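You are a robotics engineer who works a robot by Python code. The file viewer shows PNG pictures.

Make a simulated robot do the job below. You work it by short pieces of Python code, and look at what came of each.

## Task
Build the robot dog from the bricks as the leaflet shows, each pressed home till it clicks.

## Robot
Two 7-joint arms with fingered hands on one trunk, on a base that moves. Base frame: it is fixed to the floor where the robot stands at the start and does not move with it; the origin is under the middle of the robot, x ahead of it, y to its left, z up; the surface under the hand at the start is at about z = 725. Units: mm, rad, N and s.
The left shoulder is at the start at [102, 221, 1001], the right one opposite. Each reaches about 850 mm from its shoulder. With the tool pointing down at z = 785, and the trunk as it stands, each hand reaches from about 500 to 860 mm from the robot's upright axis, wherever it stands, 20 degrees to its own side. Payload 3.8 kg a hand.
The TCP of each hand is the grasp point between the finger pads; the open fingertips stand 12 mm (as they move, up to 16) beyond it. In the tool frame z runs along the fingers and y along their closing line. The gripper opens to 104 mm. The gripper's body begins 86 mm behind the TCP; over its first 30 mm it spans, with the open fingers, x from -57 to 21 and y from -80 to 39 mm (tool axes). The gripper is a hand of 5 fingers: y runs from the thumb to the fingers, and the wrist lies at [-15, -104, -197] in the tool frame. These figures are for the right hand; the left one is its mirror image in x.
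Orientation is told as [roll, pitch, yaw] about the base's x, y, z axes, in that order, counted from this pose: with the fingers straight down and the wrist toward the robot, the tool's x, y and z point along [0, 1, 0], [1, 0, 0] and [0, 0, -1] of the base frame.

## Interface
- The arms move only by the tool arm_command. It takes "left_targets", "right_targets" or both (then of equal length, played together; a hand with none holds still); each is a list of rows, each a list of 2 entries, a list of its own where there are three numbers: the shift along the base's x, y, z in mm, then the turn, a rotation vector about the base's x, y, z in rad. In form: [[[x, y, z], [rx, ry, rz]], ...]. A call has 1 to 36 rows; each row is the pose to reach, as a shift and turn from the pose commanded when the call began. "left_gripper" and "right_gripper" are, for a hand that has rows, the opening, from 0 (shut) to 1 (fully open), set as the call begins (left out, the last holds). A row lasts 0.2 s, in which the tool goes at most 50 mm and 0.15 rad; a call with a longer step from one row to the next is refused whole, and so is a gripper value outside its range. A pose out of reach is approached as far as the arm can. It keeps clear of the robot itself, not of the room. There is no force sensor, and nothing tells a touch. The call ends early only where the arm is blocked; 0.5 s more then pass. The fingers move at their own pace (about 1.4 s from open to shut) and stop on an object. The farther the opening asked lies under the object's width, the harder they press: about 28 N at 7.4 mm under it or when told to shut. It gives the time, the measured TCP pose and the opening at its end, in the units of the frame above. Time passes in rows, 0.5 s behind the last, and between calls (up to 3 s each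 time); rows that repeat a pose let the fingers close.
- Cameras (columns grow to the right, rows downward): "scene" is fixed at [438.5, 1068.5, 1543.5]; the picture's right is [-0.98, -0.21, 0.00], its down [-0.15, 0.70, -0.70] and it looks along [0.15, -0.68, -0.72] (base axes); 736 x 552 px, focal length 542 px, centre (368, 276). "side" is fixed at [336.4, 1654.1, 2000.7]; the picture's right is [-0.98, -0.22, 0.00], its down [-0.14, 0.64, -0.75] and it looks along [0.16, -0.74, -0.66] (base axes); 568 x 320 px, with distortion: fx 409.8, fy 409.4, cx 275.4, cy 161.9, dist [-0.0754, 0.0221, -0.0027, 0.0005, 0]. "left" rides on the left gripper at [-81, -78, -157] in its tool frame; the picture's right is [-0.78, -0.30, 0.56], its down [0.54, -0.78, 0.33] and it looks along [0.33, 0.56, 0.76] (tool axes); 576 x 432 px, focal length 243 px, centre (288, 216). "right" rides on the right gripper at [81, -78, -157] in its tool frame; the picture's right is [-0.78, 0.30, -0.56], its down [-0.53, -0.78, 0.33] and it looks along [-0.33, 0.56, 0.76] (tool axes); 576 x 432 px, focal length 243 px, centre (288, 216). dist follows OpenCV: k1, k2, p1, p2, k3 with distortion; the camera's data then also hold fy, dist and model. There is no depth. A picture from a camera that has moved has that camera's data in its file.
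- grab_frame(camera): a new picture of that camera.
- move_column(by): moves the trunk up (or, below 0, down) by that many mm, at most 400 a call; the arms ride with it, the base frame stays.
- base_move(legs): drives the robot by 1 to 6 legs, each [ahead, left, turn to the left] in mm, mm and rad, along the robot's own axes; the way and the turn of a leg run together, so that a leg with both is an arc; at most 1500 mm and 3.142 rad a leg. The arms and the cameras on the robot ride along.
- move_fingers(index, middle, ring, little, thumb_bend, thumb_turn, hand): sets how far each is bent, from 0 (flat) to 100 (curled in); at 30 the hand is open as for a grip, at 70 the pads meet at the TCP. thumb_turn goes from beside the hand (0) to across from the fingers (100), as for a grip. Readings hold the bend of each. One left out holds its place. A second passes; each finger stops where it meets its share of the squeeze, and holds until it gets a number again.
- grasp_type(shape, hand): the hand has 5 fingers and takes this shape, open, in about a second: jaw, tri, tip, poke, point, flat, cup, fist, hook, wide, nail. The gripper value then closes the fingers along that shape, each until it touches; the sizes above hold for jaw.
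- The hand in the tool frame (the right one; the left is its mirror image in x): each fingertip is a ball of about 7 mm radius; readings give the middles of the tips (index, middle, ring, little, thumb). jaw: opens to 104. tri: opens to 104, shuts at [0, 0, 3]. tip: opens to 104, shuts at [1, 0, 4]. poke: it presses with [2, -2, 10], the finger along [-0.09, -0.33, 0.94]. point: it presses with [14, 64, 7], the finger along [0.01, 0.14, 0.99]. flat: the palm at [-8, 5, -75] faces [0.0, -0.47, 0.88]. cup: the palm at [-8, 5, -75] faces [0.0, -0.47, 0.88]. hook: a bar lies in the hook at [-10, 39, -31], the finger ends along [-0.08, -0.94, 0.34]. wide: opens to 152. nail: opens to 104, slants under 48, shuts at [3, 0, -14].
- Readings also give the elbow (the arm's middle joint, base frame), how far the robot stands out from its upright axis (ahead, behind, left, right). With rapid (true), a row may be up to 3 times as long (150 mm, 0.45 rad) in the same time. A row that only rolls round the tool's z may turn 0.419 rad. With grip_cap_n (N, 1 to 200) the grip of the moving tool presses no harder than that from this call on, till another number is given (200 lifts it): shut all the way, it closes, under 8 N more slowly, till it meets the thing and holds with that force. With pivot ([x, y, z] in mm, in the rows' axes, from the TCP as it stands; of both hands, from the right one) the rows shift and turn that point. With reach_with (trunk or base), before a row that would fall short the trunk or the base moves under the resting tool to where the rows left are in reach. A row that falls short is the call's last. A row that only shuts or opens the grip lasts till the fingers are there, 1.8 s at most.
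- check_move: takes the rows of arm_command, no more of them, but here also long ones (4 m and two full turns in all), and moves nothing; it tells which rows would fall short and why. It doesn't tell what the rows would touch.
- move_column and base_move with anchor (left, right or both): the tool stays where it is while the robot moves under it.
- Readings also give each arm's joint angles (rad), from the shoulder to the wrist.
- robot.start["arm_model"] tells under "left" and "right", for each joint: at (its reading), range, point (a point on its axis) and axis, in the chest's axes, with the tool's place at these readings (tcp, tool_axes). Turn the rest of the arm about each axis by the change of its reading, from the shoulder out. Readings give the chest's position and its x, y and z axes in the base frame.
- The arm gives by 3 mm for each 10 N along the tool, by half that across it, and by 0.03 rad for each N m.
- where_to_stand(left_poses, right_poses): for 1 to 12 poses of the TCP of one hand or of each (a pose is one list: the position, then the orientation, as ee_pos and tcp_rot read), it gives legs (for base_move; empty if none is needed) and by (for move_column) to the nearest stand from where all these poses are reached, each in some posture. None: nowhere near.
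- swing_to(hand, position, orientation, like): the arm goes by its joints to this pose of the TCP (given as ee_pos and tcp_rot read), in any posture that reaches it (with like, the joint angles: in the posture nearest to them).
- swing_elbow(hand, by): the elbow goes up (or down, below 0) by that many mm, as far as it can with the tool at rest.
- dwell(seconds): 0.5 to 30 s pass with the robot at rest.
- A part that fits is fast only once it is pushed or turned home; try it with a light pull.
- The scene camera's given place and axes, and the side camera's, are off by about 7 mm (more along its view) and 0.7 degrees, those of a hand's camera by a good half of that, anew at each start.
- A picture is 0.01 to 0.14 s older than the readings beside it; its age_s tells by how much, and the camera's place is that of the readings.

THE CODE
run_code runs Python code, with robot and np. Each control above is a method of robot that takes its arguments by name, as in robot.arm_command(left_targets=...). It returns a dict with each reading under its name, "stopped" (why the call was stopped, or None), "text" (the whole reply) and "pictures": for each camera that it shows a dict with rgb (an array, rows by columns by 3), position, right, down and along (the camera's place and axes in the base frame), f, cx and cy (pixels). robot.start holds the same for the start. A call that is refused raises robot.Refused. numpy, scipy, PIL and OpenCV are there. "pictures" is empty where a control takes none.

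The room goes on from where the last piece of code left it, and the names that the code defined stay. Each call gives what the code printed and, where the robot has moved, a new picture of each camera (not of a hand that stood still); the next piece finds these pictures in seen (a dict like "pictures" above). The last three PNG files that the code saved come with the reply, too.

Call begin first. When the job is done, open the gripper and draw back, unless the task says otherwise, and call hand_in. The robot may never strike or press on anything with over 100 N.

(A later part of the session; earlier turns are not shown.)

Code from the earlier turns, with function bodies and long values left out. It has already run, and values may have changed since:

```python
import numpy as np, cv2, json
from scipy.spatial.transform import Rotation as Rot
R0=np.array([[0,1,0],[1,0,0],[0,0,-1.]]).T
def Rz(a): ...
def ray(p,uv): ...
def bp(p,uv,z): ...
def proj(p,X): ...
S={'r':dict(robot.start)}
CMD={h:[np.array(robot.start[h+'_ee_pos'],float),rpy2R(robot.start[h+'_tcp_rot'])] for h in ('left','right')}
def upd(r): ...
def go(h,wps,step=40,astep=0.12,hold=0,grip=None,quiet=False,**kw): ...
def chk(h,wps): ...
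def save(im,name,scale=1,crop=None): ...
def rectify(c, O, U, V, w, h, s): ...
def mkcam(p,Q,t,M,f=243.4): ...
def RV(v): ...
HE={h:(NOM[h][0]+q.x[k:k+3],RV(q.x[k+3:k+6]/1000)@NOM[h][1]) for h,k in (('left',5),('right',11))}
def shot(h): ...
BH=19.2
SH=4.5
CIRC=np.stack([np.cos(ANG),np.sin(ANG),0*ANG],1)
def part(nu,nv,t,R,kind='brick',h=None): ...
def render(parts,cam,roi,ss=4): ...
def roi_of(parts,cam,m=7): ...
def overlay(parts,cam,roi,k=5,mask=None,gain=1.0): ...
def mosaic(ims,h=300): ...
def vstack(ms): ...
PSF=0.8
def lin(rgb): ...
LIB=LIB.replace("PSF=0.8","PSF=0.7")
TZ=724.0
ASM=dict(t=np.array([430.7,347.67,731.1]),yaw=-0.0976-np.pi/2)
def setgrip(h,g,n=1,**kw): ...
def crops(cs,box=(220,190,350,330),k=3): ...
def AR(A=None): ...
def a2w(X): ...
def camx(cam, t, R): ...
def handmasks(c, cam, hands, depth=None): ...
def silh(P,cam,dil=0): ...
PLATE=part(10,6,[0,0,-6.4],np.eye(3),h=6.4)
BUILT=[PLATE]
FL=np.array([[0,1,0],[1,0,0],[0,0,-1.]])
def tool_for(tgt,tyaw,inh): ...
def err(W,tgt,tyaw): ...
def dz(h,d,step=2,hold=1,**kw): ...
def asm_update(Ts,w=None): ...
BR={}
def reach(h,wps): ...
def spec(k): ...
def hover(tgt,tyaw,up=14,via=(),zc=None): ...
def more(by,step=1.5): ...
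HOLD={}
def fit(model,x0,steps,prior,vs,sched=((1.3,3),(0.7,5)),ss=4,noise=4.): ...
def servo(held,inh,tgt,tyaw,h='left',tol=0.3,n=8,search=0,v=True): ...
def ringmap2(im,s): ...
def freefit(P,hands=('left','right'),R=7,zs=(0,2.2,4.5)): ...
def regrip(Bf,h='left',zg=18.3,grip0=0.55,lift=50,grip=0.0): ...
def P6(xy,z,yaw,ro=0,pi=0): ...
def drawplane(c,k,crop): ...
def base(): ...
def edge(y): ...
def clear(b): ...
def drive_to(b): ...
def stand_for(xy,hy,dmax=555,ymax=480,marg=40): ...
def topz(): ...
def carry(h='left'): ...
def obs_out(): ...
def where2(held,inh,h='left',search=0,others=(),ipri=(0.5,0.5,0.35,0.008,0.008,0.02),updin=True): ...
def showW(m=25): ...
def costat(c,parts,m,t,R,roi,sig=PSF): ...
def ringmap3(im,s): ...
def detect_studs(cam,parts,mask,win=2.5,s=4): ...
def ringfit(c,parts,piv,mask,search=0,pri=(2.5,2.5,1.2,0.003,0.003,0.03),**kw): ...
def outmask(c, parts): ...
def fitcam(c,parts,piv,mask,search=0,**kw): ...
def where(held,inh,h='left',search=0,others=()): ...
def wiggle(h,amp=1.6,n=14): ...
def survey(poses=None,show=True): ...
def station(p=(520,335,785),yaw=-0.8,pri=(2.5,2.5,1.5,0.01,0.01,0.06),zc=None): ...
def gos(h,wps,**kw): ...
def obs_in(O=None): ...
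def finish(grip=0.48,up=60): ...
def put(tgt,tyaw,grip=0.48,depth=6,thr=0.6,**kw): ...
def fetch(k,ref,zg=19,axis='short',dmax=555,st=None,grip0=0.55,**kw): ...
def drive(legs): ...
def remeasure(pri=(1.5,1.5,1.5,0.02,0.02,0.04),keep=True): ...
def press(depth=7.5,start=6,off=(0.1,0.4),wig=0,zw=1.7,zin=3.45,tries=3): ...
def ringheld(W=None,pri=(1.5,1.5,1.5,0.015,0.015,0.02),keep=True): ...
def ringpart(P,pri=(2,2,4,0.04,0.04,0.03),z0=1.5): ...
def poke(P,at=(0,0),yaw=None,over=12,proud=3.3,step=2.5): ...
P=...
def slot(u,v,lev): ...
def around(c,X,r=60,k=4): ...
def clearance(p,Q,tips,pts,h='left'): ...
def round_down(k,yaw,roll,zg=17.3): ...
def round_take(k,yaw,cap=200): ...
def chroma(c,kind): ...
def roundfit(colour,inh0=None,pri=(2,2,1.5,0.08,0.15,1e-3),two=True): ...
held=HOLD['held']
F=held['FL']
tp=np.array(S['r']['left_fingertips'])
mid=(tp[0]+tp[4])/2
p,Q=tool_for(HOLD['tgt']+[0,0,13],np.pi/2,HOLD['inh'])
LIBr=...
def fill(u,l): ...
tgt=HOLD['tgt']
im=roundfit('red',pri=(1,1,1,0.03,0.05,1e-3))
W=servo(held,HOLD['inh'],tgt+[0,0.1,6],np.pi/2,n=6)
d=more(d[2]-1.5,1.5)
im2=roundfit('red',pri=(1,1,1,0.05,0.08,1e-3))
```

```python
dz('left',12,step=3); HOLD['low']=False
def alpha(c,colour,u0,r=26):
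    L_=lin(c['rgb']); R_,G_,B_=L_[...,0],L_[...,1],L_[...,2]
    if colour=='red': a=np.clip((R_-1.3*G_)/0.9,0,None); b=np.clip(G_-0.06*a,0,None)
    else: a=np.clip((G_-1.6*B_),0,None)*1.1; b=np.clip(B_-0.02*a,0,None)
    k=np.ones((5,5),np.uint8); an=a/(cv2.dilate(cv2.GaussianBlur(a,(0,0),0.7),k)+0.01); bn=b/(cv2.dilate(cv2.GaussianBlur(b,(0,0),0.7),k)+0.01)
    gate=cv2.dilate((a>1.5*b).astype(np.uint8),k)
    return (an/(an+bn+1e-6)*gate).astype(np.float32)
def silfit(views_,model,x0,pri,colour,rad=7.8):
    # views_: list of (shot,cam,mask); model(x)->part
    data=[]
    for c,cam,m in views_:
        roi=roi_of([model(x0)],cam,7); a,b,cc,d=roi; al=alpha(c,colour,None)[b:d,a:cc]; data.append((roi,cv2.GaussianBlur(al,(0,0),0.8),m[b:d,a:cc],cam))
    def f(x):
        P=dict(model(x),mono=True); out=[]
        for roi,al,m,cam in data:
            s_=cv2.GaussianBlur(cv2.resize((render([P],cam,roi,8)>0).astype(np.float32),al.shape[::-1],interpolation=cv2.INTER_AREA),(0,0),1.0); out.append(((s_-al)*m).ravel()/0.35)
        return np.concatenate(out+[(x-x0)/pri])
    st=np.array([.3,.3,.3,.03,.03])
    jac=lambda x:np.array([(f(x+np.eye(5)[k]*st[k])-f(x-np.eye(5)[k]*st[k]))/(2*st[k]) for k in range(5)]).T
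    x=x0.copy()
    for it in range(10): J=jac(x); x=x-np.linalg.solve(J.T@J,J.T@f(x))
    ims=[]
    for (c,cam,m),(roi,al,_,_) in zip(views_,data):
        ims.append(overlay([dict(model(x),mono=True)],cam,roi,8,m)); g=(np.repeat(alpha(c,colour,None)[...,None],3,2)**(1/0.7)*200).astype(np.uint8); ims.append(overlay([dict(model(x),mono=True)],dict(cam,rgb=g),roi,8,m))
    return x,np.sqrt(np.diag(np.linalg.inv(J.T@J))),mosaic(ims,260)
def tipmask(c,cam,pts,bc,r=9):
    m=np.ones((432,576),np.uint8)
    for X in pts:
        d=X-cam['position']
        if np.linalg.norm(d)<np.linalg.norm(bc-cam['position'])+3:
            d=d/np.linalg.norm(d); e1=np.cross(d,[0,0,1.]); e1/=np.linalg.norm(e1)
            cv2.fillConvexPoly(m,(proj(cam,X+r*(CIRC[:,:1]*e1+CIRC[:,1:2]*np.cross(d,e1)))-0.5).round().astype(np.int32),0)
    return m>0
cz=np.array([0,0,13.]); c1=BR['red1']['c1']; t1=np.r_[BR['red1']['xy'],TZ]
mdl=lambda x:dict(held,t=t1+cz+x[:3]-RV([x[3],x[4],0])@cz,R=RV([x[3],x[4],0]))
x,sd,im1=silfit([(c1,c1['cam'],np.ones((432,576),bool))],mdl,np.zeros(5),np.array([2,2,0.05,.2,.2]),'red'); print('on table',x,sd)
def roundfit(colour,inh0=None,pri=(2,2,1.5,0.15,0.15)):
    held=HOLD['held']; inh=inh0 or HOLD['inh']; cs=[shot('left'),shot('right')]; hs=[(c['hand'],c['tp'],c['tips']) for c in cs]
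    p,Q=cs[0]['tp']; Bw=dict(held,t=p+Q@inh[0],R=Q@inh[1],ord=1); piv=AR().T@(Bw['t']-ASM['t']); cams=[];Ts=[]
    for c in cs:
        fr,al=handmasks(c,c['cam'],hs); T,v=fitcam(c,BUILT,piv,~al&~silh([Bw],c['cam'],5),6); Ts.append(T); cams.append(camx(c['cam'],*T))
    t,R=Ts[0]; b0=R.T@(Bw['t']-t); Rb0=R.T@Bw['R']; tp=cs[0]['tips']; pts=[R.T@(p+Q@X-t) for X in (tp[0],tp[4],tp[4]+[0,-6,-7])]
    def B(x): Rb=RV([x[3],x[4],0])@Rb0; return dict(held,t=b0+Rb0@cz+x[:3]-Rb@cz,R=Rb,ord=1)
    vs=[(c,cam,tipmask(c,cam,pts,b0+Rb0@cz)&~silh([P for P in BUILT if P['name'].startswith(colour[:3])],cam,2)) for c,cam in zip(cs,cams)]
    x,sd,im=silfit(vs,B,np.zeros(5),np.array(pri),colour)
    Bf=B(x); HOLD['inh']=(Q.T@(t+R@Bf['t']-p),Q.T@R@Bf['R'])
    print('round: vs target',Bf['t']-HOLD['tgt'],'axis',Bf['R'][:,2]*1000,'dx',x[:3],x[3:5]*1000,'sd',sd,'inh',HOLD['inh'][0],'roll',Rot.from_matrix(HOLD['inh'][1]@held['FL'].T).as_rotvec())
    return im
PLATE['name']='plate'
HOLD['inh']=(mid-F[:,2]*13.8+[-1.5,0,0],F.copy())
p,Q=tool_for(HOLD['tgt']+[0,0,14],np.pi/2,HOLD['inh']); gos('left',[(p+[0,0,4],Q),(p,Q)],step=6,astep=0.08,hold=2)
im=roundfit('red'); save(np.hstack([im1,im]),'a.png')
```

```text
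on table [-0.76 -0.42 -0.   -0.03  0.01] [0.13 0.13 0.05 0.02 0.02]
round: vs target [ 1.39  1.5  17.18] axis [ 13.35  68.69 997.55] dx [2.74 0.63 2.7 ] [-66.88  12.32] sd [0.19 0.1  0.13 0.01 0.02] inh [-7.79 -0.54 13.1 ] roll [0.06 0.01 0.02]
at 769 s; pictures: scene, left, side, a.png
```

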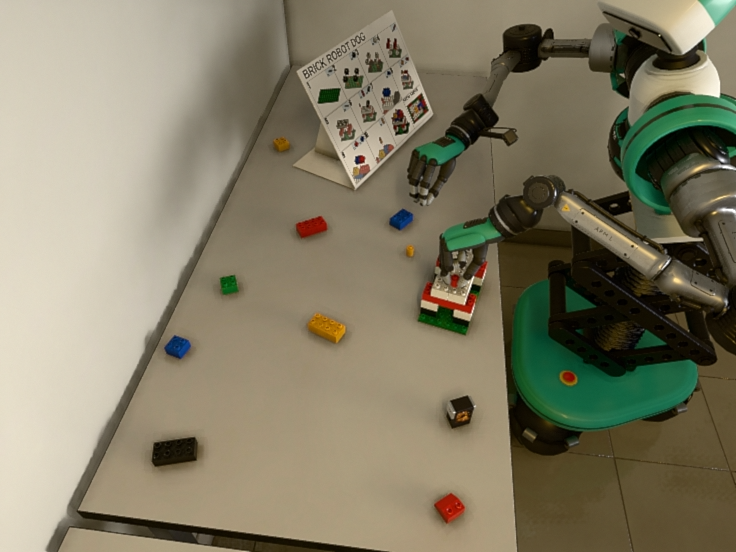

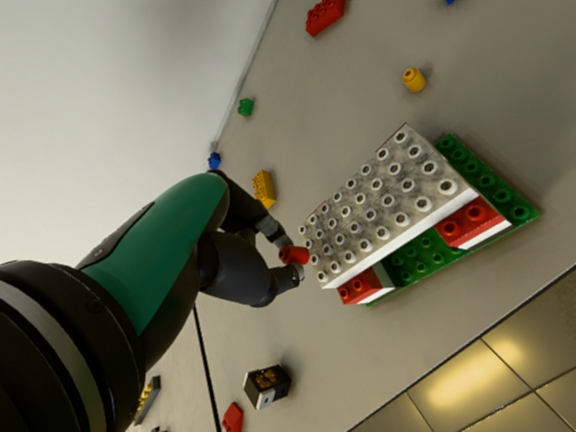

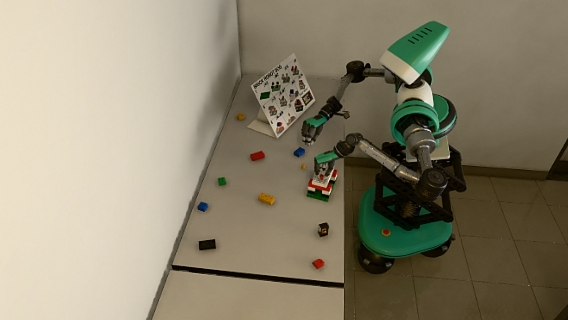

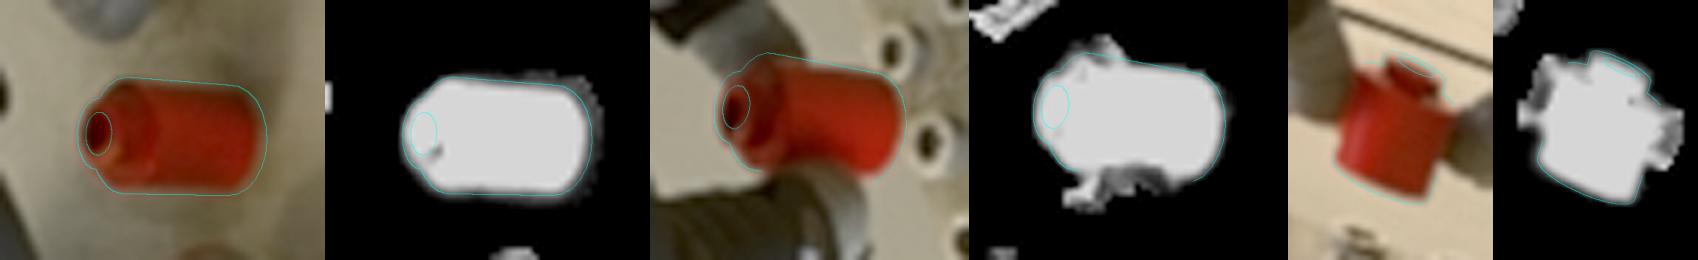

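```python
W=servo(held,HOLD['inh'],tgt+[0,0,9],np.pi/2,tol=0.6,n=4)
im=roundfit('red',pri=(1,1,1,0.04,0.04))
W=servo(held,HOLD['inh'],tgt+[0,0,6],np.pi/2,n=7); d,rv=err(W,tgt,np.pi/2); HOLD['z']=d[2]; HOLD['low']=True
d=more(d[2]-1.8,1.4)
im2=roundfit('red',pri=(1,1,1,0.05,0.08)); save(vstack([im,im2]),'a.png')
```

```text
Traceback (most recent call last):
  File "code106", line 2, in <module>
    W=servo(held,HOLD['inh'],tgt+[0,0,9],np.pi/2,tol=0.6,n=4)
Fail: servo far (1.4 1.5 8.2|-68 13 3)
at 769 s; pictures: none, as the robot has not moved
```

```python
dz('left',-5)
W=servo(held,HOLD['inh'],tgt+[0,0,9],np.pi/2,tol=0.6,n=4)
im=roundfit('red',pri=(1,1,1,0.04,0.04))
W=servo(held,HOLD['inh'],tgt+[0,0,6],np.pi/2,n=7); d,rv=err(W,tgt,np.pi/2); HOLD['z']=d[2]; HOLD['low']=True
d=more(d[2]-1.8,1.4)
im2=roundfit('red',pri=(1,1,1,0.05,0.08)); save(vstack([im,im2]),'a.png')
```

```text
servo (1.1 1.2 3.8|-68 14 3) (0.3 -0.9 0.2|-17 5 -6) (0.5 0.6 -0.7|0 -3 0) (0.4 0.5 -0.7|0 -3 0)
round: vs target [0.65 0.42 8.14] axis [ -4.87  -5.27 999.97] dx [ 0.27 -0.21 -0.12] [ 6.24 -1.82] sd [0.16 0.07 0.12 0.01 0.02] inh [-8.1  -0.69 13.12] roll [0.06 0.01 0.02]
 servo (0.7 0.4 2.1|5 -4 0) (-1.0 -0.4 -0.1|4 -5 0) (0.7 -0.0 0.7|5 -4 0) (-0.6 0.1 0.8|4 -5 0) (-0.4 -0.6 -0.5|4 -4 0) (0.5 0.0 -0.0|4 -4 0)
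cmd:actual 4.6:5.0 3.2:4.3 1.8:3.3 | last [0.52 0.46 3.33] [ 6. -5. -1.]
round: vs target [ 1.73 -0.15  4.66] axis [  8.13  25.07 999.65] dx [ 1.38 -0.2   1.32] [-31.13  13.08] sd [0.16 0.07 0.12 0.01 0.02] inh [-8.87 -1.2  11.47] roll [0.09 0.02 0.03]
at 777 s; pictures: scene, left, side, a.png
```

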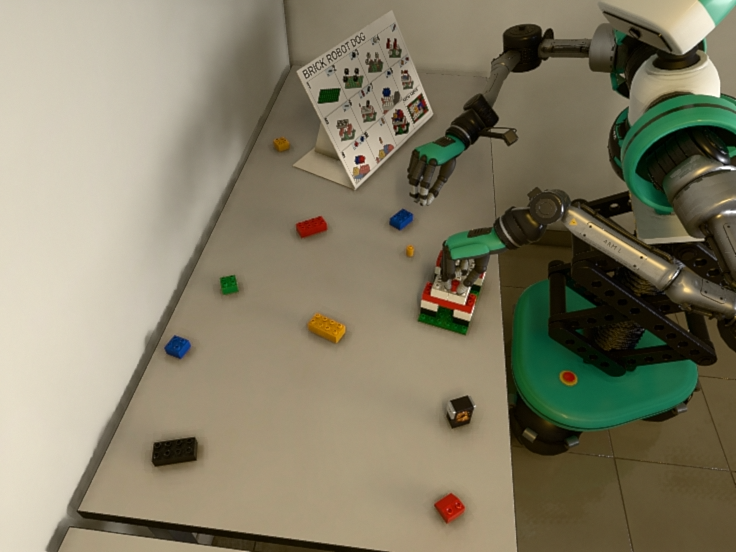

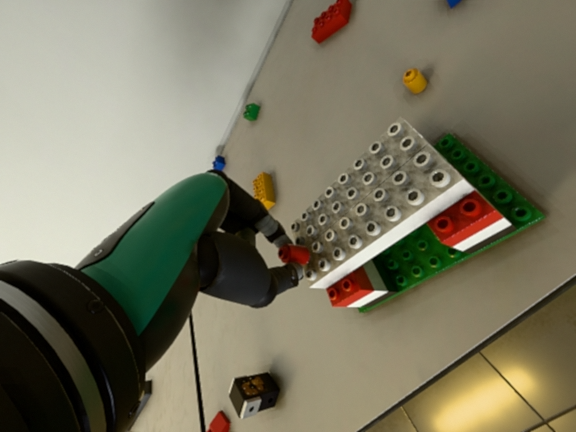

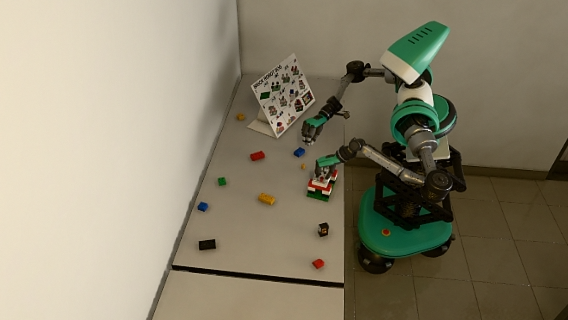

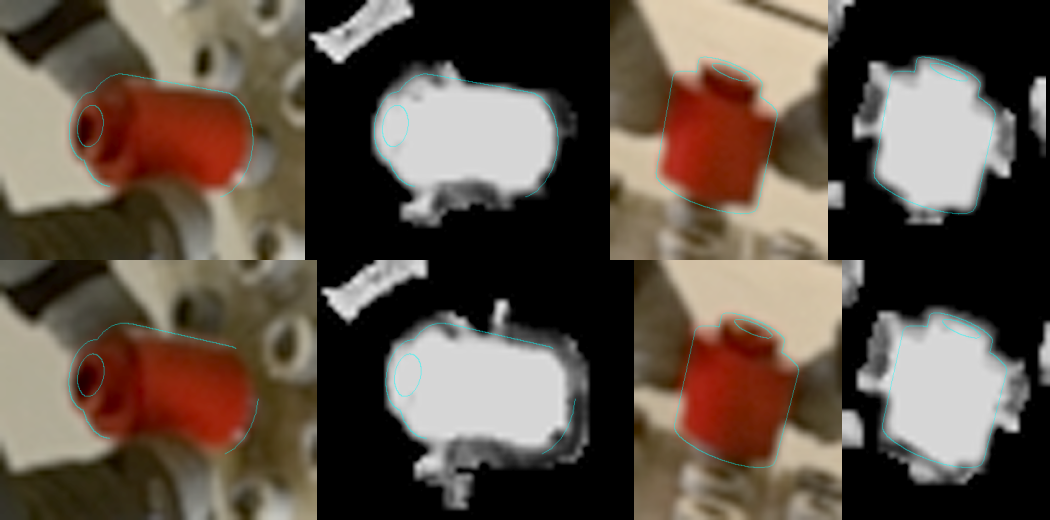

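```python
HOLD['inh']=(np.array([-8.1,-0.69,13.12]),RV([0.06,0.01,0.02])@held['FL'])
d=more(4.5,1.1); print(S['r']['left_fingertips'][0],S['r']['left_fingertips'][4])
def zoomR(X,r=28,k=7):
    c=shot('right'); u=proj(c['cam'],a2w(X)).astype(int); return overlay([],c['cam'],(max(0,u[0]-r),max(0,u[1]-r),u[0]+r,u[1]+r),k)
save(np.hstack([zoomR(tgt+[0,0,8]),overlay([],HOLD['W']['cam'],(268,228,324,284),7)]),'a.png')
```

```text
cmd:actual 0.7:3.1 -0.4:-0.2 -1.6:-0.9 -2.7:-1.5 | last [ 0.65  0.47 -1.53] [ 4. -6. -2.]
[-2.2, 4.4, 3.8] [0.3, -5.1, 3.5]
at 780 s; pictures: scene, left, side, a.png
```

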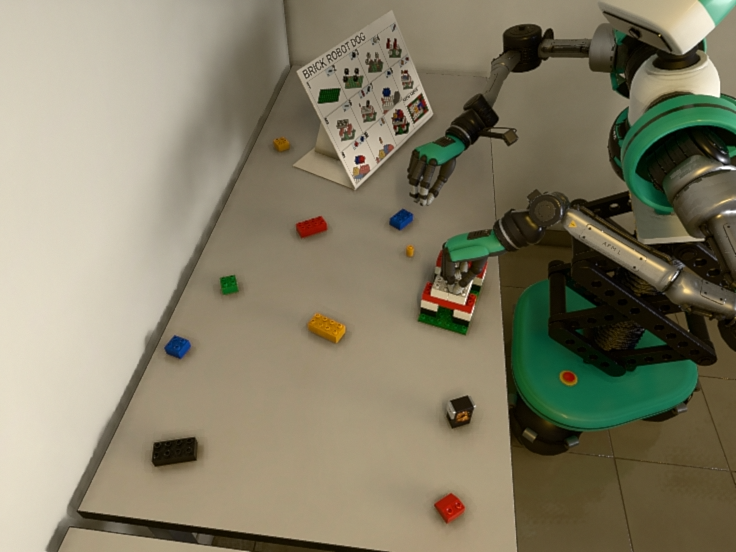

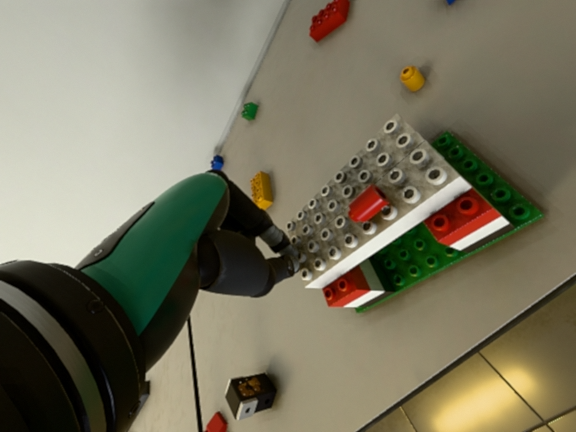

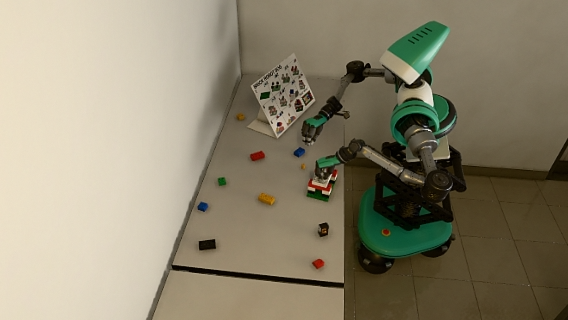

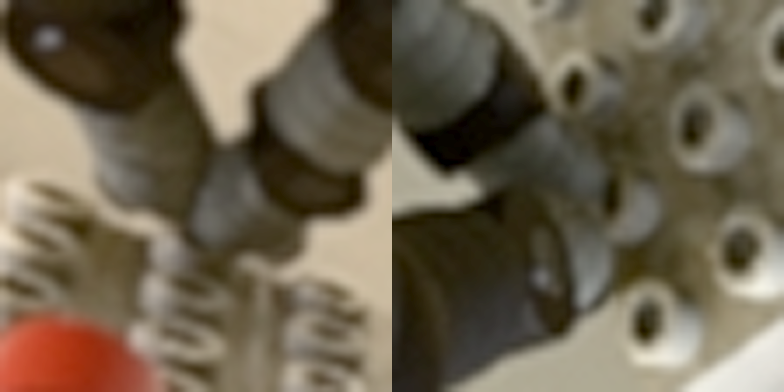

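```python
dz('left',40,step=10); HOLD.clear()
gos('left',[(a2w([-70,40,0])*[1,1,0]+[0,0,880],Rz(-0.14)@R0)],step=15,hold=2,grip=0.33,grip_cap_n=200)
def asmshot(h='left',search=7):
    c=shot(h); fr,al=handmasks(c,c['cam'],[(o,CMD[o] if o!=h else c['tp'],np.array(S['r'][o+'_fingertips'])) for o in CMD]); T,v=fitcam(c,BUILT,np.array([0,0,70.]),~al,search)
    if h=='left': asm_update([T])
    c['acam']=camx(c['cam'],*T); c['al']=al; print(h,T[0],v['e']); return c
cA=asmshot(); cR=asmshot('right')
gos('left',[(a2w([0,85,0])*[1,1,0]+[0,0,870],Rz(-1.3)@R0)],step=25,hold=2); cB=asmshot()
ims=[rectify(c['acam'],[-20,-40,86],[1,0,0],[0,1,0],70,60,7) for c in (cA,cB)]
save(mosaic(ims+[overlay([],cR['acam'],(20,70,150,200),3)],420),'a.png')
```

```text
left [423.26 333.99 730.02] 0.10104229966346304
right [424.8  335.07 728.35] 8.553906440734863
left [422.82 334.45 729.65] 0.13826808096791302
at 786 s; pictures: scene, left, side, a.png
```

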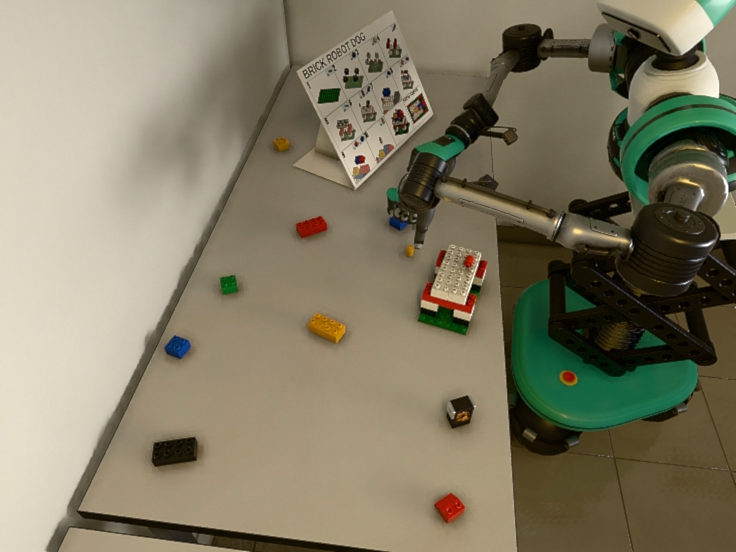

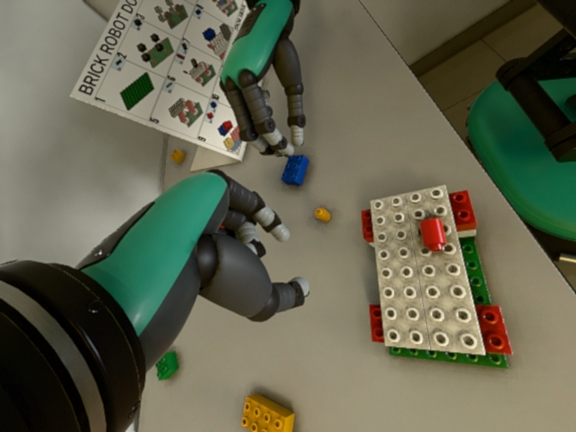

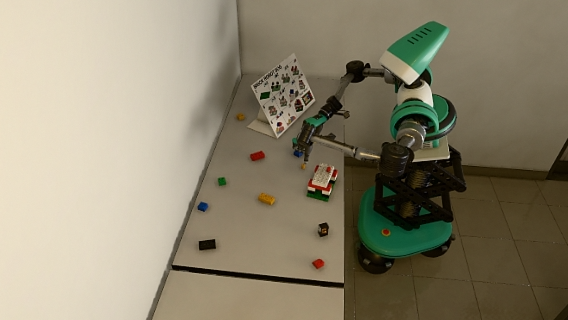

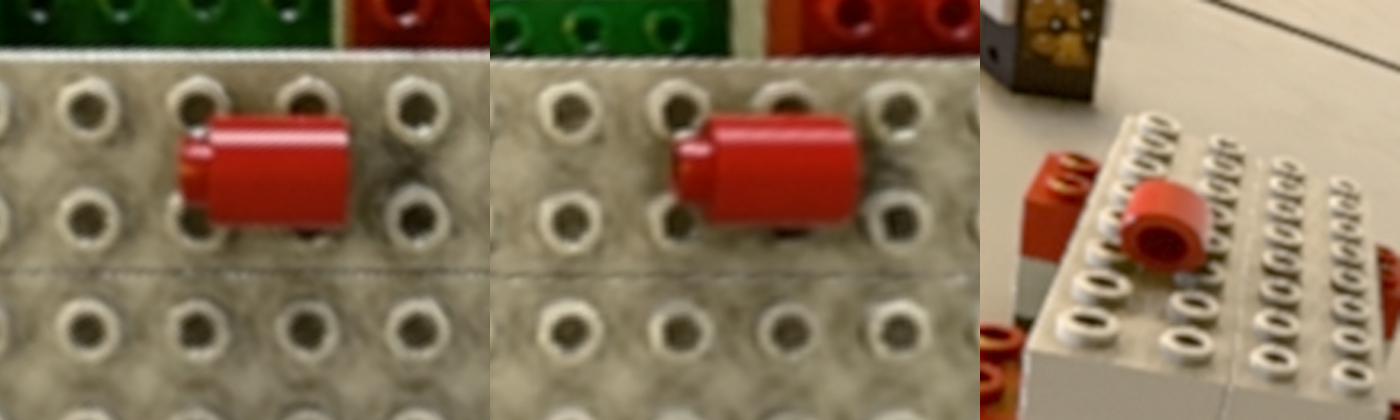

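```python
obs_out()
yA=ASM['yaw']+np.pi/2; Qp=Rz(yA)@R0@RV([0,-0.28,0]); Xp=a2w([18.5,-16,77.9+12.2])-[0,0,1.2]; pp=Xp-Qp@[0,0,3.4]
Qs=Rz(-1.0)@R0@RV([0,0.93,0]); ps=np.array([640,565,TZ+13.5])-Qs@[0,0,3.4]
print('camera at',ps+Qs@HE['left'][0],'wrist',ps+Qs@[15,-104,-197])
print(chk('left',[(pp+[0,0,50],Qp),(pp,Qp),(pp+[0,0,60],Qp),([580,480,880],Rz(-0.5)@R0),(ps+[0,0,80],Qs),(ps,Qs)])[:300])
gos('left',[(pp+[0,0,60],Qp),(pp+[0,0,22],Qp)],step=20,hold=2,grip=0.24); c=asmshot(); r=S['r']; print(r['left_fingertips'])
def tipsA(c):
    t=np.array(S['r']['left_fingertips']); p,Q=c['tp']; W=p+t@Q.T; cam,ac=c['cam'],c['acam']
    Rm=np.array([ac['right'],ac['down'],ac['along']]).T@np.array([cam['right'],cam['down'],cam['along']])
    return (W-cam['position'])@Rm.T+ac['position']
T_=tipsA(c); print(T_[[0,4]]); d=np.array([18.5,-16,77.9+12.2])-(T_[0]+T_[4])/2; print(d)
go('left',[(CMD['left'][0]+AR()@(d+[0,0,5]),CMD['left'][1])],step=5,hold=2,quiet=True)
for i in range(3):
    c=asmshot(); T_=tipsA(c); d=np.array([18.5,-16,77.9+12.2])-(T_[0]+T_[4])/2; print(T_[[0,4]].ravel(),d)
    if np.abs(d).max()<0.6: break
    go('left',[(CMD['left'][0]+AR()@d*0.85,CMD['left'][1])],step=3,hold=2,quiet=True)
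save(overlay([],c['cam'],(240,200,350,320),4),'a.png')
```

```text
camera at [442.4  535.91 769.82] wrist [456.18 570.56 869.33]
left hand would fall short: row 6 (row 6: joint 1, 5 at its end (1 is at the shoulder); short by 16.0 mm and 0.0 rad; another posture of the arm reaches the last pose; with reach_with the robot looks for a place from which the rows are in reach)
left fingertips at the last pose, as now bent (base fr
left [422.52 333.79 731.33] 0.11289269890976535
[[0.0, 18.3, 4.2], [8.6, -3.9, -46.8], [24.9, -7.2, -55.1], [35.4, -7.5, -61.9], [-0.5, -21.1, 2.9]]
[[ 18.18   2.85 111.04]
 [ 18.03 -36.55 112.36]]
[  0.4    0.85 -21.6 ]
left [423.08 333.58 730.7 ] 0.1493787464203248
[ 17.52   3.12  94.62  17.38 -36.29  95.91] [ 1.05  0.58 -5.16]
left [423.44 333.14 731.38] 0.10087319449278147
[ 18.27   3.17  89.63  18.25 -36.23  90.9 ] [ 0.24  0.53 -0.16]
at 795 s; pictures: scene, right, left, side, a.png
```

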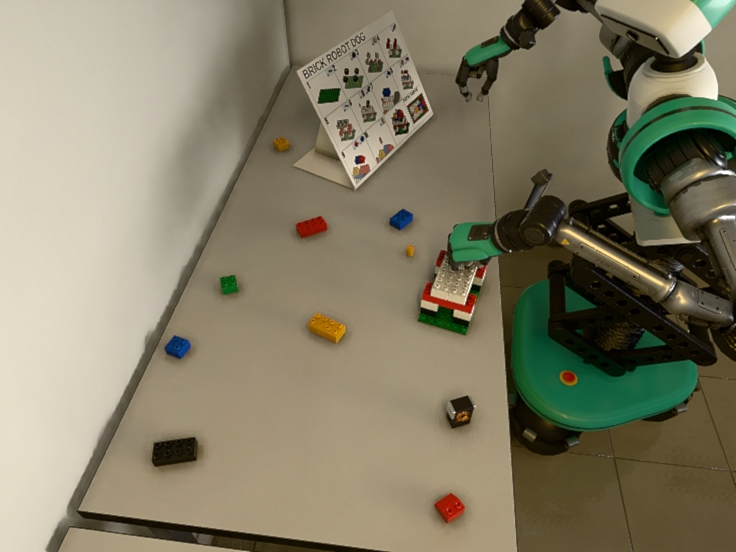

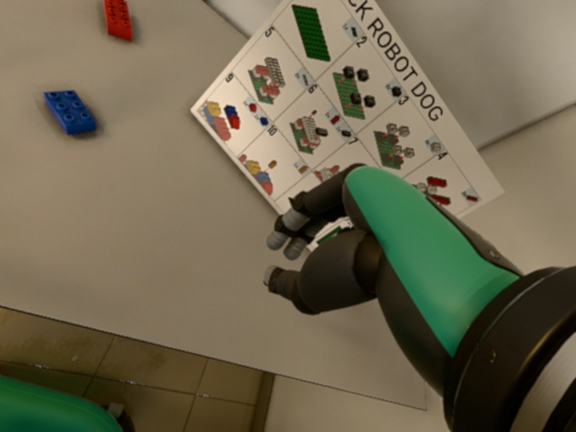

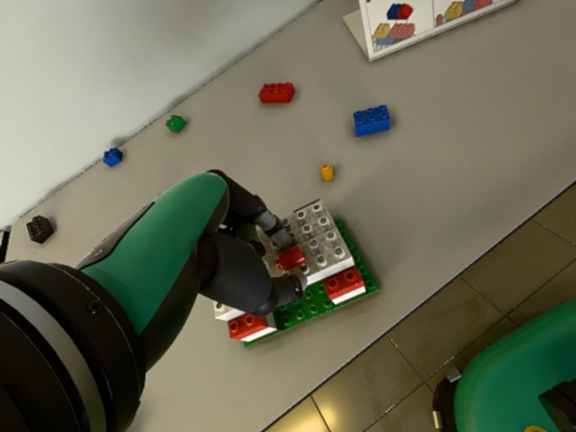

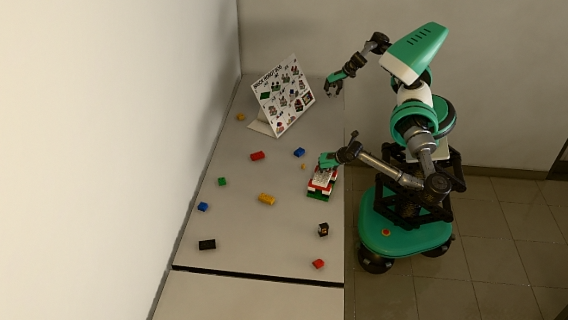

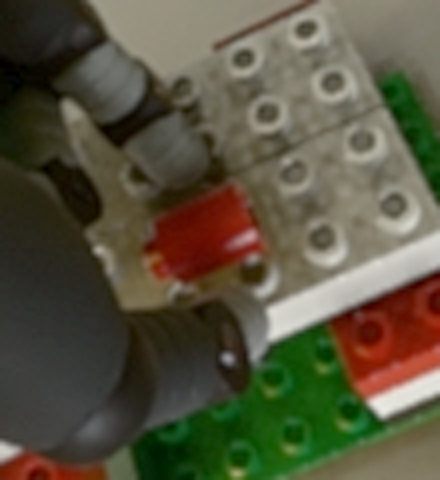

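```python
r=setgrip('left',0.0,7,grip_cap_n=6); print(r['left_width'],r['left_fingertips'][0],r['left_fingertips'][4]); c2=shot('left')
dz('left',9,step=3,hold=2); c3=shot('left'); print(S['r']['left_width'])
save(crops([c2,c3],(255,220,335,300),5),'a.png')
pc,Qc=CMD['left']
for xy,yw in [((640,380),-0.3),((660,350),-0.6),((620,380),0.0),((680,330),-0.9),((600,600),-0.2),((640,580),-0.5),((700,400),-1.0),((560,560),0.3)]:
    Qs=Rz(yw)@R0@RV([0,0.93,0]); ps=np.array([*xy,TZ+13.5])-Qs@[0,0,3.4]
    print(xy,yw,'cam',(ps+Qs@HE['left'][0]).round(),'wrist',(ps+Qs@[15,-104,-197]).round(),chk('left',[(pc+[0,0,50],Qc),([*xy,880],Rz(yw)@R0),(ps+[0,0,80],Qs),(ps,Qs)]).split('\n')[0][:110])
```

```text
10.4 [-0.6, 11.2, 4.3] [0.6, -15.5, 3.1]
10.4
(640, 380) -0.3 cam [508. 230. 770.] wrist [496. 266. 869.] every row is in reach
(660, 350) -0.6 cam [489. 246. 770.] wrist [489. 284. 869.] every row is in reach
(620, 380) 0.0 cam [538. 198. 770.] wrist [516. 228. 869.] every row is in reach
(680, 330) -0.9 cam [486. 281. 770.] wrist [497. 317. 869.] every row is in reach
(600, 600) -0.2 cam [483. 438. 770.] wrist [468. 472. 869.] every row is in reach
(640, 580) -0.5 cam [481. 460. 770.] wrist [476. 497. 869.] left hand would fall short: row 2 (row 2: the arm is stretched; short by 21.0 mm and 0.035 rad; another postur
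(700, 400) -1.0 cam [502. 371. 770.] wrist [516. 406. 869.] left hand would fall short: row 2 (row 2: joint 1, 2 at its end (1 is at the shoulder); short by 17.0 mm and 0
(560, 560) 0.3 cam [535. 362. 770.] wrist [505. 384. 869.] every row is in reach
at 798 s; pictures: scene, left, side, a.png
```

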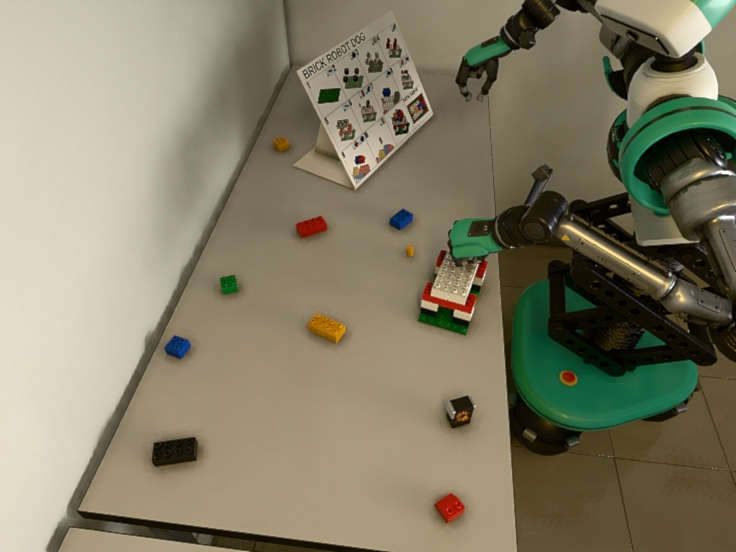

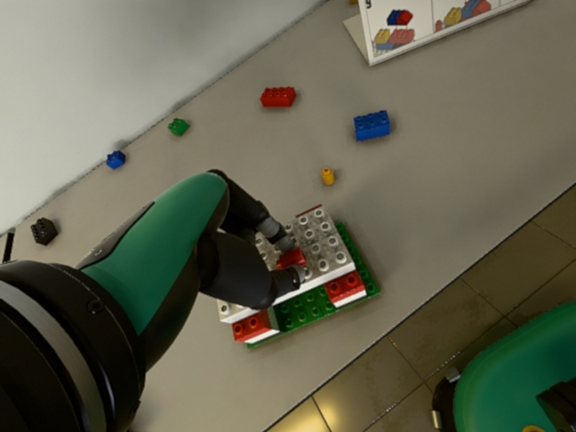

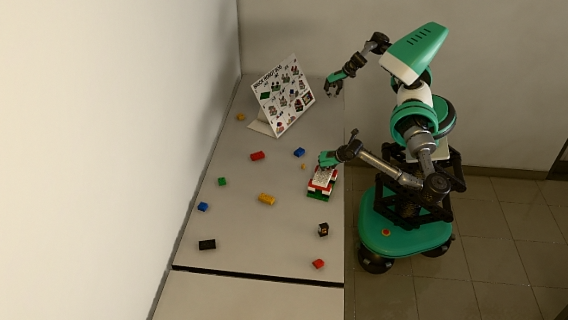

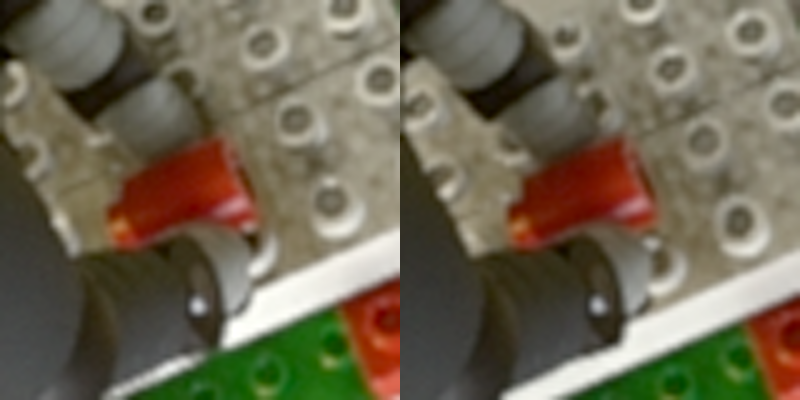

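```python
xy=np.array([635,385.]); yw=0.25; Qs=Rz(yw)@R0@RV([0,0.96,0]); ps=np.r_[xy,TZ+14.3]-Qs@[0,-2,3.6]
w=[(pc+[0,0,45],Qc),([560,370,870],Rz(0)@R0),(np.r_[ps[:2],820],Rz(yw)@R0@RV([0,0.5,0])),(ps+[0,0,50],Qs)]; reach('left',w+[(ps,Qs)])
print('cam',ps+Qs@HE['left'][0]); gos('left',w,step=25,astep=0.09,hold=1); r=gos('left',[(ps+[0,0,10],Qs)],step=8,hold=2); print(r['left_width'],r['left_elbow'])
c=shot('left'); save(crops([c],(255,220,335,300),5),'a.png')
```

```text
cam [602.5  187.79 765.26]
8.8 [337.6, 354.9, 1049.8]
at 805 s; pictures: scene, left, side, a.png
```

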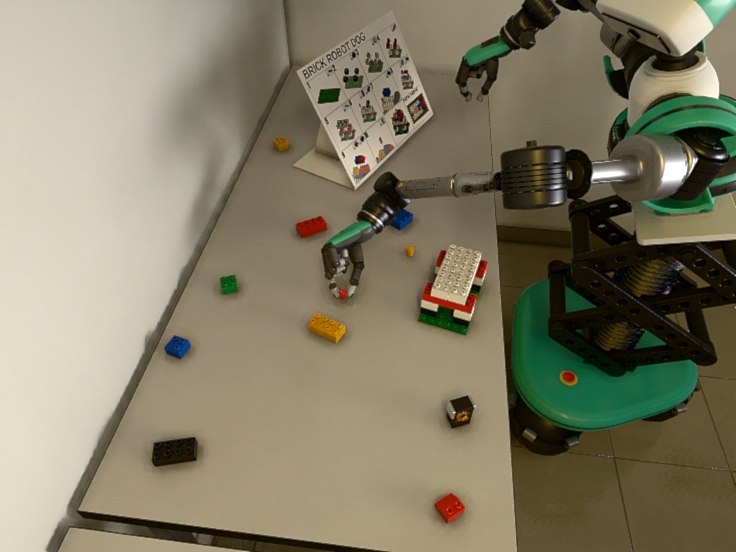

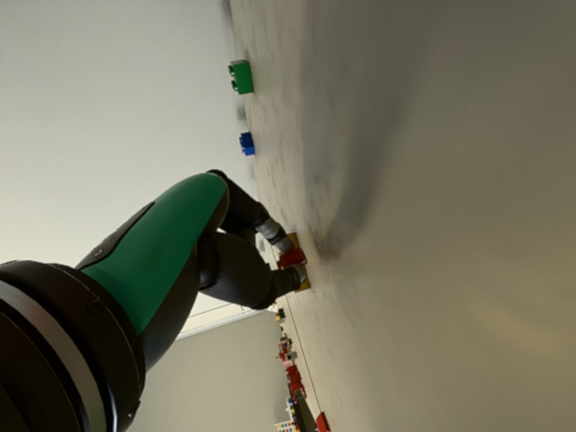

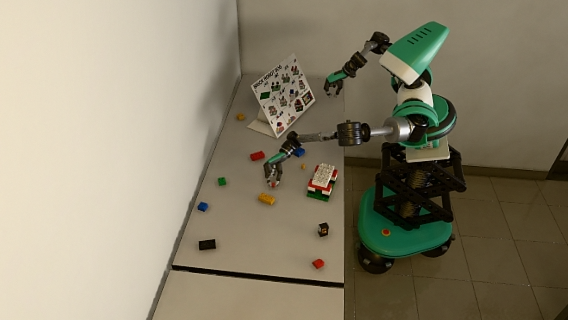

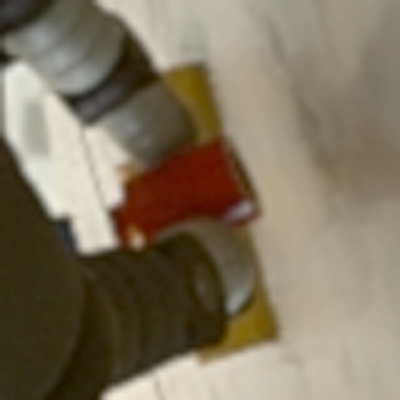

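```python
gos('left',[(ps+[0,0,2],Qs)],step=3,hold=1); dz('left',-4,step=1,hold=2); c2=shot('left'); print(S['r']['left_width'],S['r']['left_ee_pos'])
r=setgrip('left',0.19,4); r=setgrip('left',0.36,3); c3=shot('left')
p,Q=CMD['left']; gos('left',[(p+Q@[0,0,-15]+[0,0,25],Q),(np.r_[xy,800],Rz(0)@R0@RV([0,0.3,0])),(np.r_[xy,790],Rz(-0.14)@R0)],step=12,astep=0.1,hold=2,grip_cap_n=200); c4=shot('left')
save(crops([c2,c3,c4],(255,220,345,300),4),'a.png')
```

```text
8.6 [637.4, 382.1, 740.0]
at 814 s; pictures: scene, left, side, a.png
```

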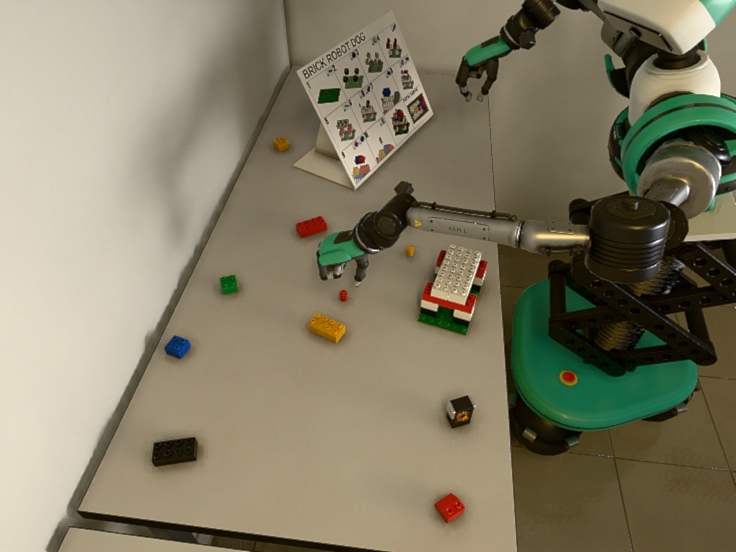

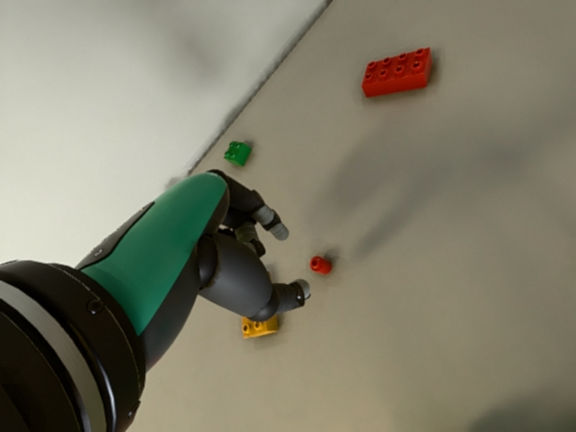

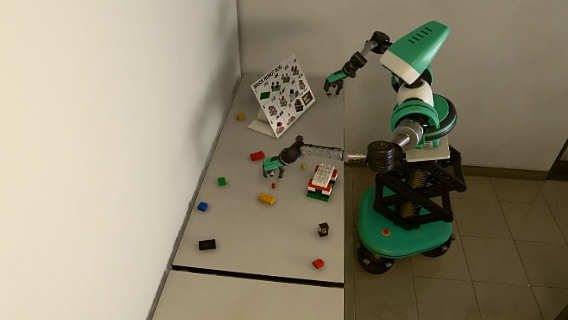

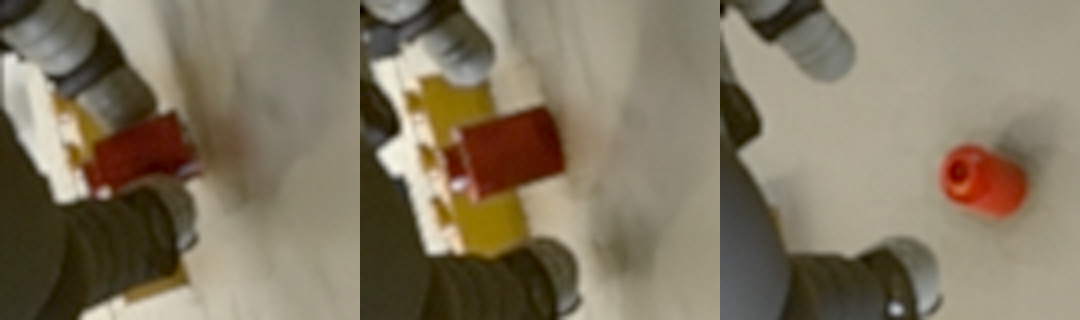

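```python
r=upd(robot.grasp_type(shape='tri',hand='left'))
BR['red1']['xy']=bp(shot('left')['cam'],(321,265),735)[:2]
m=round_down('red1',-0.14,0.0,zg=17.5)
b=BR['red1']; pt,Qt=b['c1']['tp']; r=setgrip('left',0.0,6,grip_cap_n=14); print('closed',r['left_width'],r['left_fingertips']); c2=shot('left')
dz('left',12,step=4,hold=0); r=dz('left',45,step=12,hold=2); c3=shot('left'); print(r['left_fingertips'])
held=part(1,1,[0,0,0],np.eye(3),'round'); held.update(FL=FL.copy(),name='red1',mono=True); tb=Qt.T@(np.r_[b['xy'],TZ]-pt); print(tb)
def round_inhand(c,t0,colour,pri=(2,2,0.7,0.05,0.05)):
    cam=dict(mkcam(np.zeros(3),np.eye(3),*HE['left']),rgb=c['rgb']); tp=c['tips']
    def B(x): Rb=RV([x[3],x[4],0])@FL; return dict(held,t=t0+FL@cz+x[:3]-Rb@cz,R=Rb)
    x,sd,im=silfit([(c,cam,tipmask(c,cam,[tp[4],tp[4]+[0,-6,-7]],t0))],B,np.zeros(5),np.array(pri),colour); print('in hand',B(x)['t'],x[3:],sd); return (B(x)['t'],B(x)['R']),im
ims=[]
for c in (b['c1'],c2,c3):
    inh,im=round_inhand(c,tb-[0,0,0 if c is not c3 else 0.7],'red',pri=(3,3,0.7,0.03,0.03)); ims.append(im)
HOLD.clear(); HOLD.update(held=held,inh=inh,plain=c3,h='left'); save(mosaic(ims,200),'a.png')
```

```text
seen [635.61 382.28] [-0.18  0.1 ] [4.2]
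offset from pinch [ 0.83 -0.36] z 18.074684571952616 [3.3]
offset from pinch [0.54 0.74] z 17.774132461698173 [3.1]
offset from pinch [ 0.39 -0.24] z 17.776261823617688 [3.1]
closed 5.2 [[-10.3, 7.4, 4.7], [8.4, 9.5, 4.0], [24.7, -7.3, -64.2], [35.7, -7.2, -68.7], [0.2, -12.9, 3.2]]
[[-10.3, 8.2, 5.4], [8.4, 9.5, 4.0], [25.6, -5.0, -66.0], [37.0, -5.7, -70.3], [-0.4, -14.0, 3.3]]
[-0.19  0.41 17.78]
in hand [-1.2  -0.43 16.84] [ 0.03 -0.03] [0.32 0.31 0.59 0.01 0.01]
in hand [ 0.1  -1.24 17.33] [ 0.07 -0.03] [0.33 0.35 0.62 0.02 0.02]
in hand [ 1.35 -0.77 17.56] [0.05 0.04] [0.33 0.35 0.61 0.02 0.01]
at 825 s; pictures: scene, left, side, a.png
```

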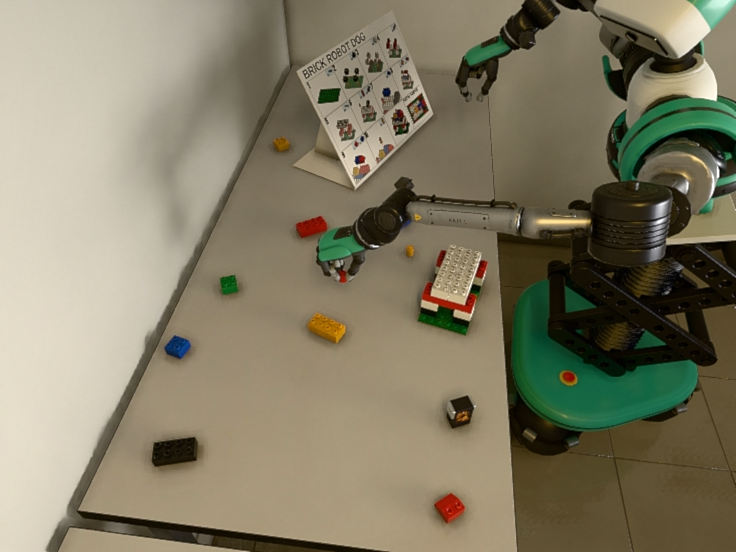

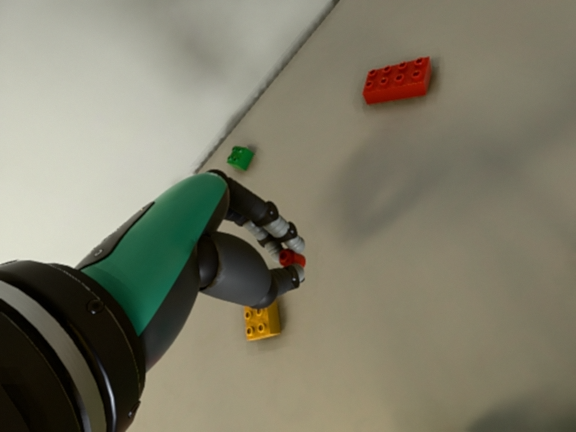

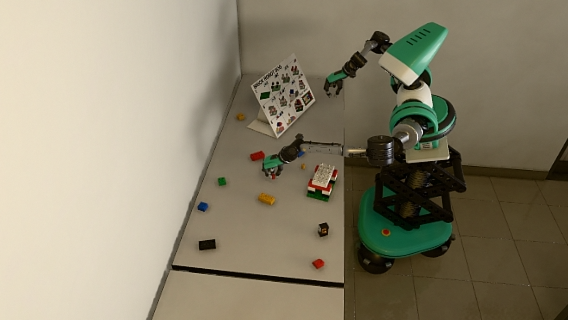

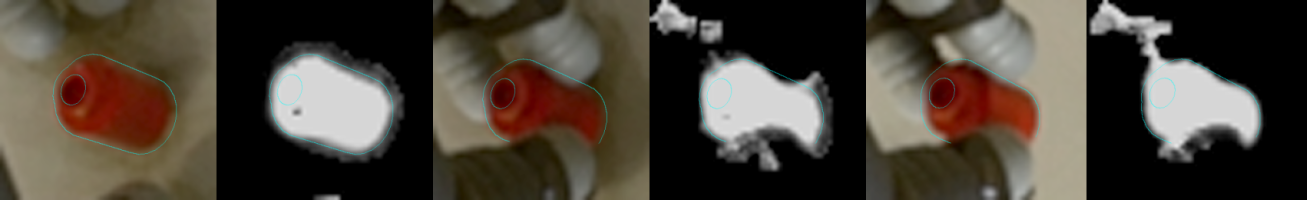

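```python
camT=mkcam(np.zeros(3),np.eye(3),*HE['left'])
def holepx(c,t):
    cam=camx(dict(camT,rgb=c['rgb']),t,FL); D=detect_studs(cam,[dict(held,t=np.zeros(3),R=np.eye(3),mono=False)],np.ones((432,576),bool),3.2); return D[0][1]
def hole_to_t(u,z):
    o,d=ray(camT,u); X=o+d*((z-BH-SH)-o[2])/d[2]; return np.r_[X[:2],z]
for c,z in ((b['c1'],17.78),(c2,17.3),(c3,17.0)): u=holepx(c,tb); print(u,hole_to_t(u,z))
HOLD['inh']=(hole_to_t(holepx(c3,tb),17.0),FL.copy())
hover(slot(1,2,4),np.pi/2,up=10); obs_in(); tgt=HOLD['tgt']
W=servo(held,HOLD['inh'],tgt+[0,0,9],np.pi/2,tol=0.5,n=4); u=holepx(W['c'],tb); print(u)
cR=asmshot('right'); B=dict(held,t=W['t'],R=W['R'],ord=1)
save(np.hstack([overlay([B],cR['acam'],roi_of([B],cR['acam'],14),9)[:400],]),'a.png'); save(overlay([B],W['cam'],roi_of([B],W['cam'],14),8),'b.png')
```

```text
[283.  255.7] [ 0.4   0.42 17.78]
[282.27 256.55] [ 1.   -0.12 17.3 ]
[282.65 256.43] [ 0.48 -0.37 17.  ]
 servo (0.8 -0.3 2.2|1 -2 0) (-0.4 -0.3 -0.4|0 -2 0)
[282.57 256.63]
right [424.6  335.27 729.67] 5.784432411193848
at 832 s; pictures: scene, right, left, side, a.png, b.png
```

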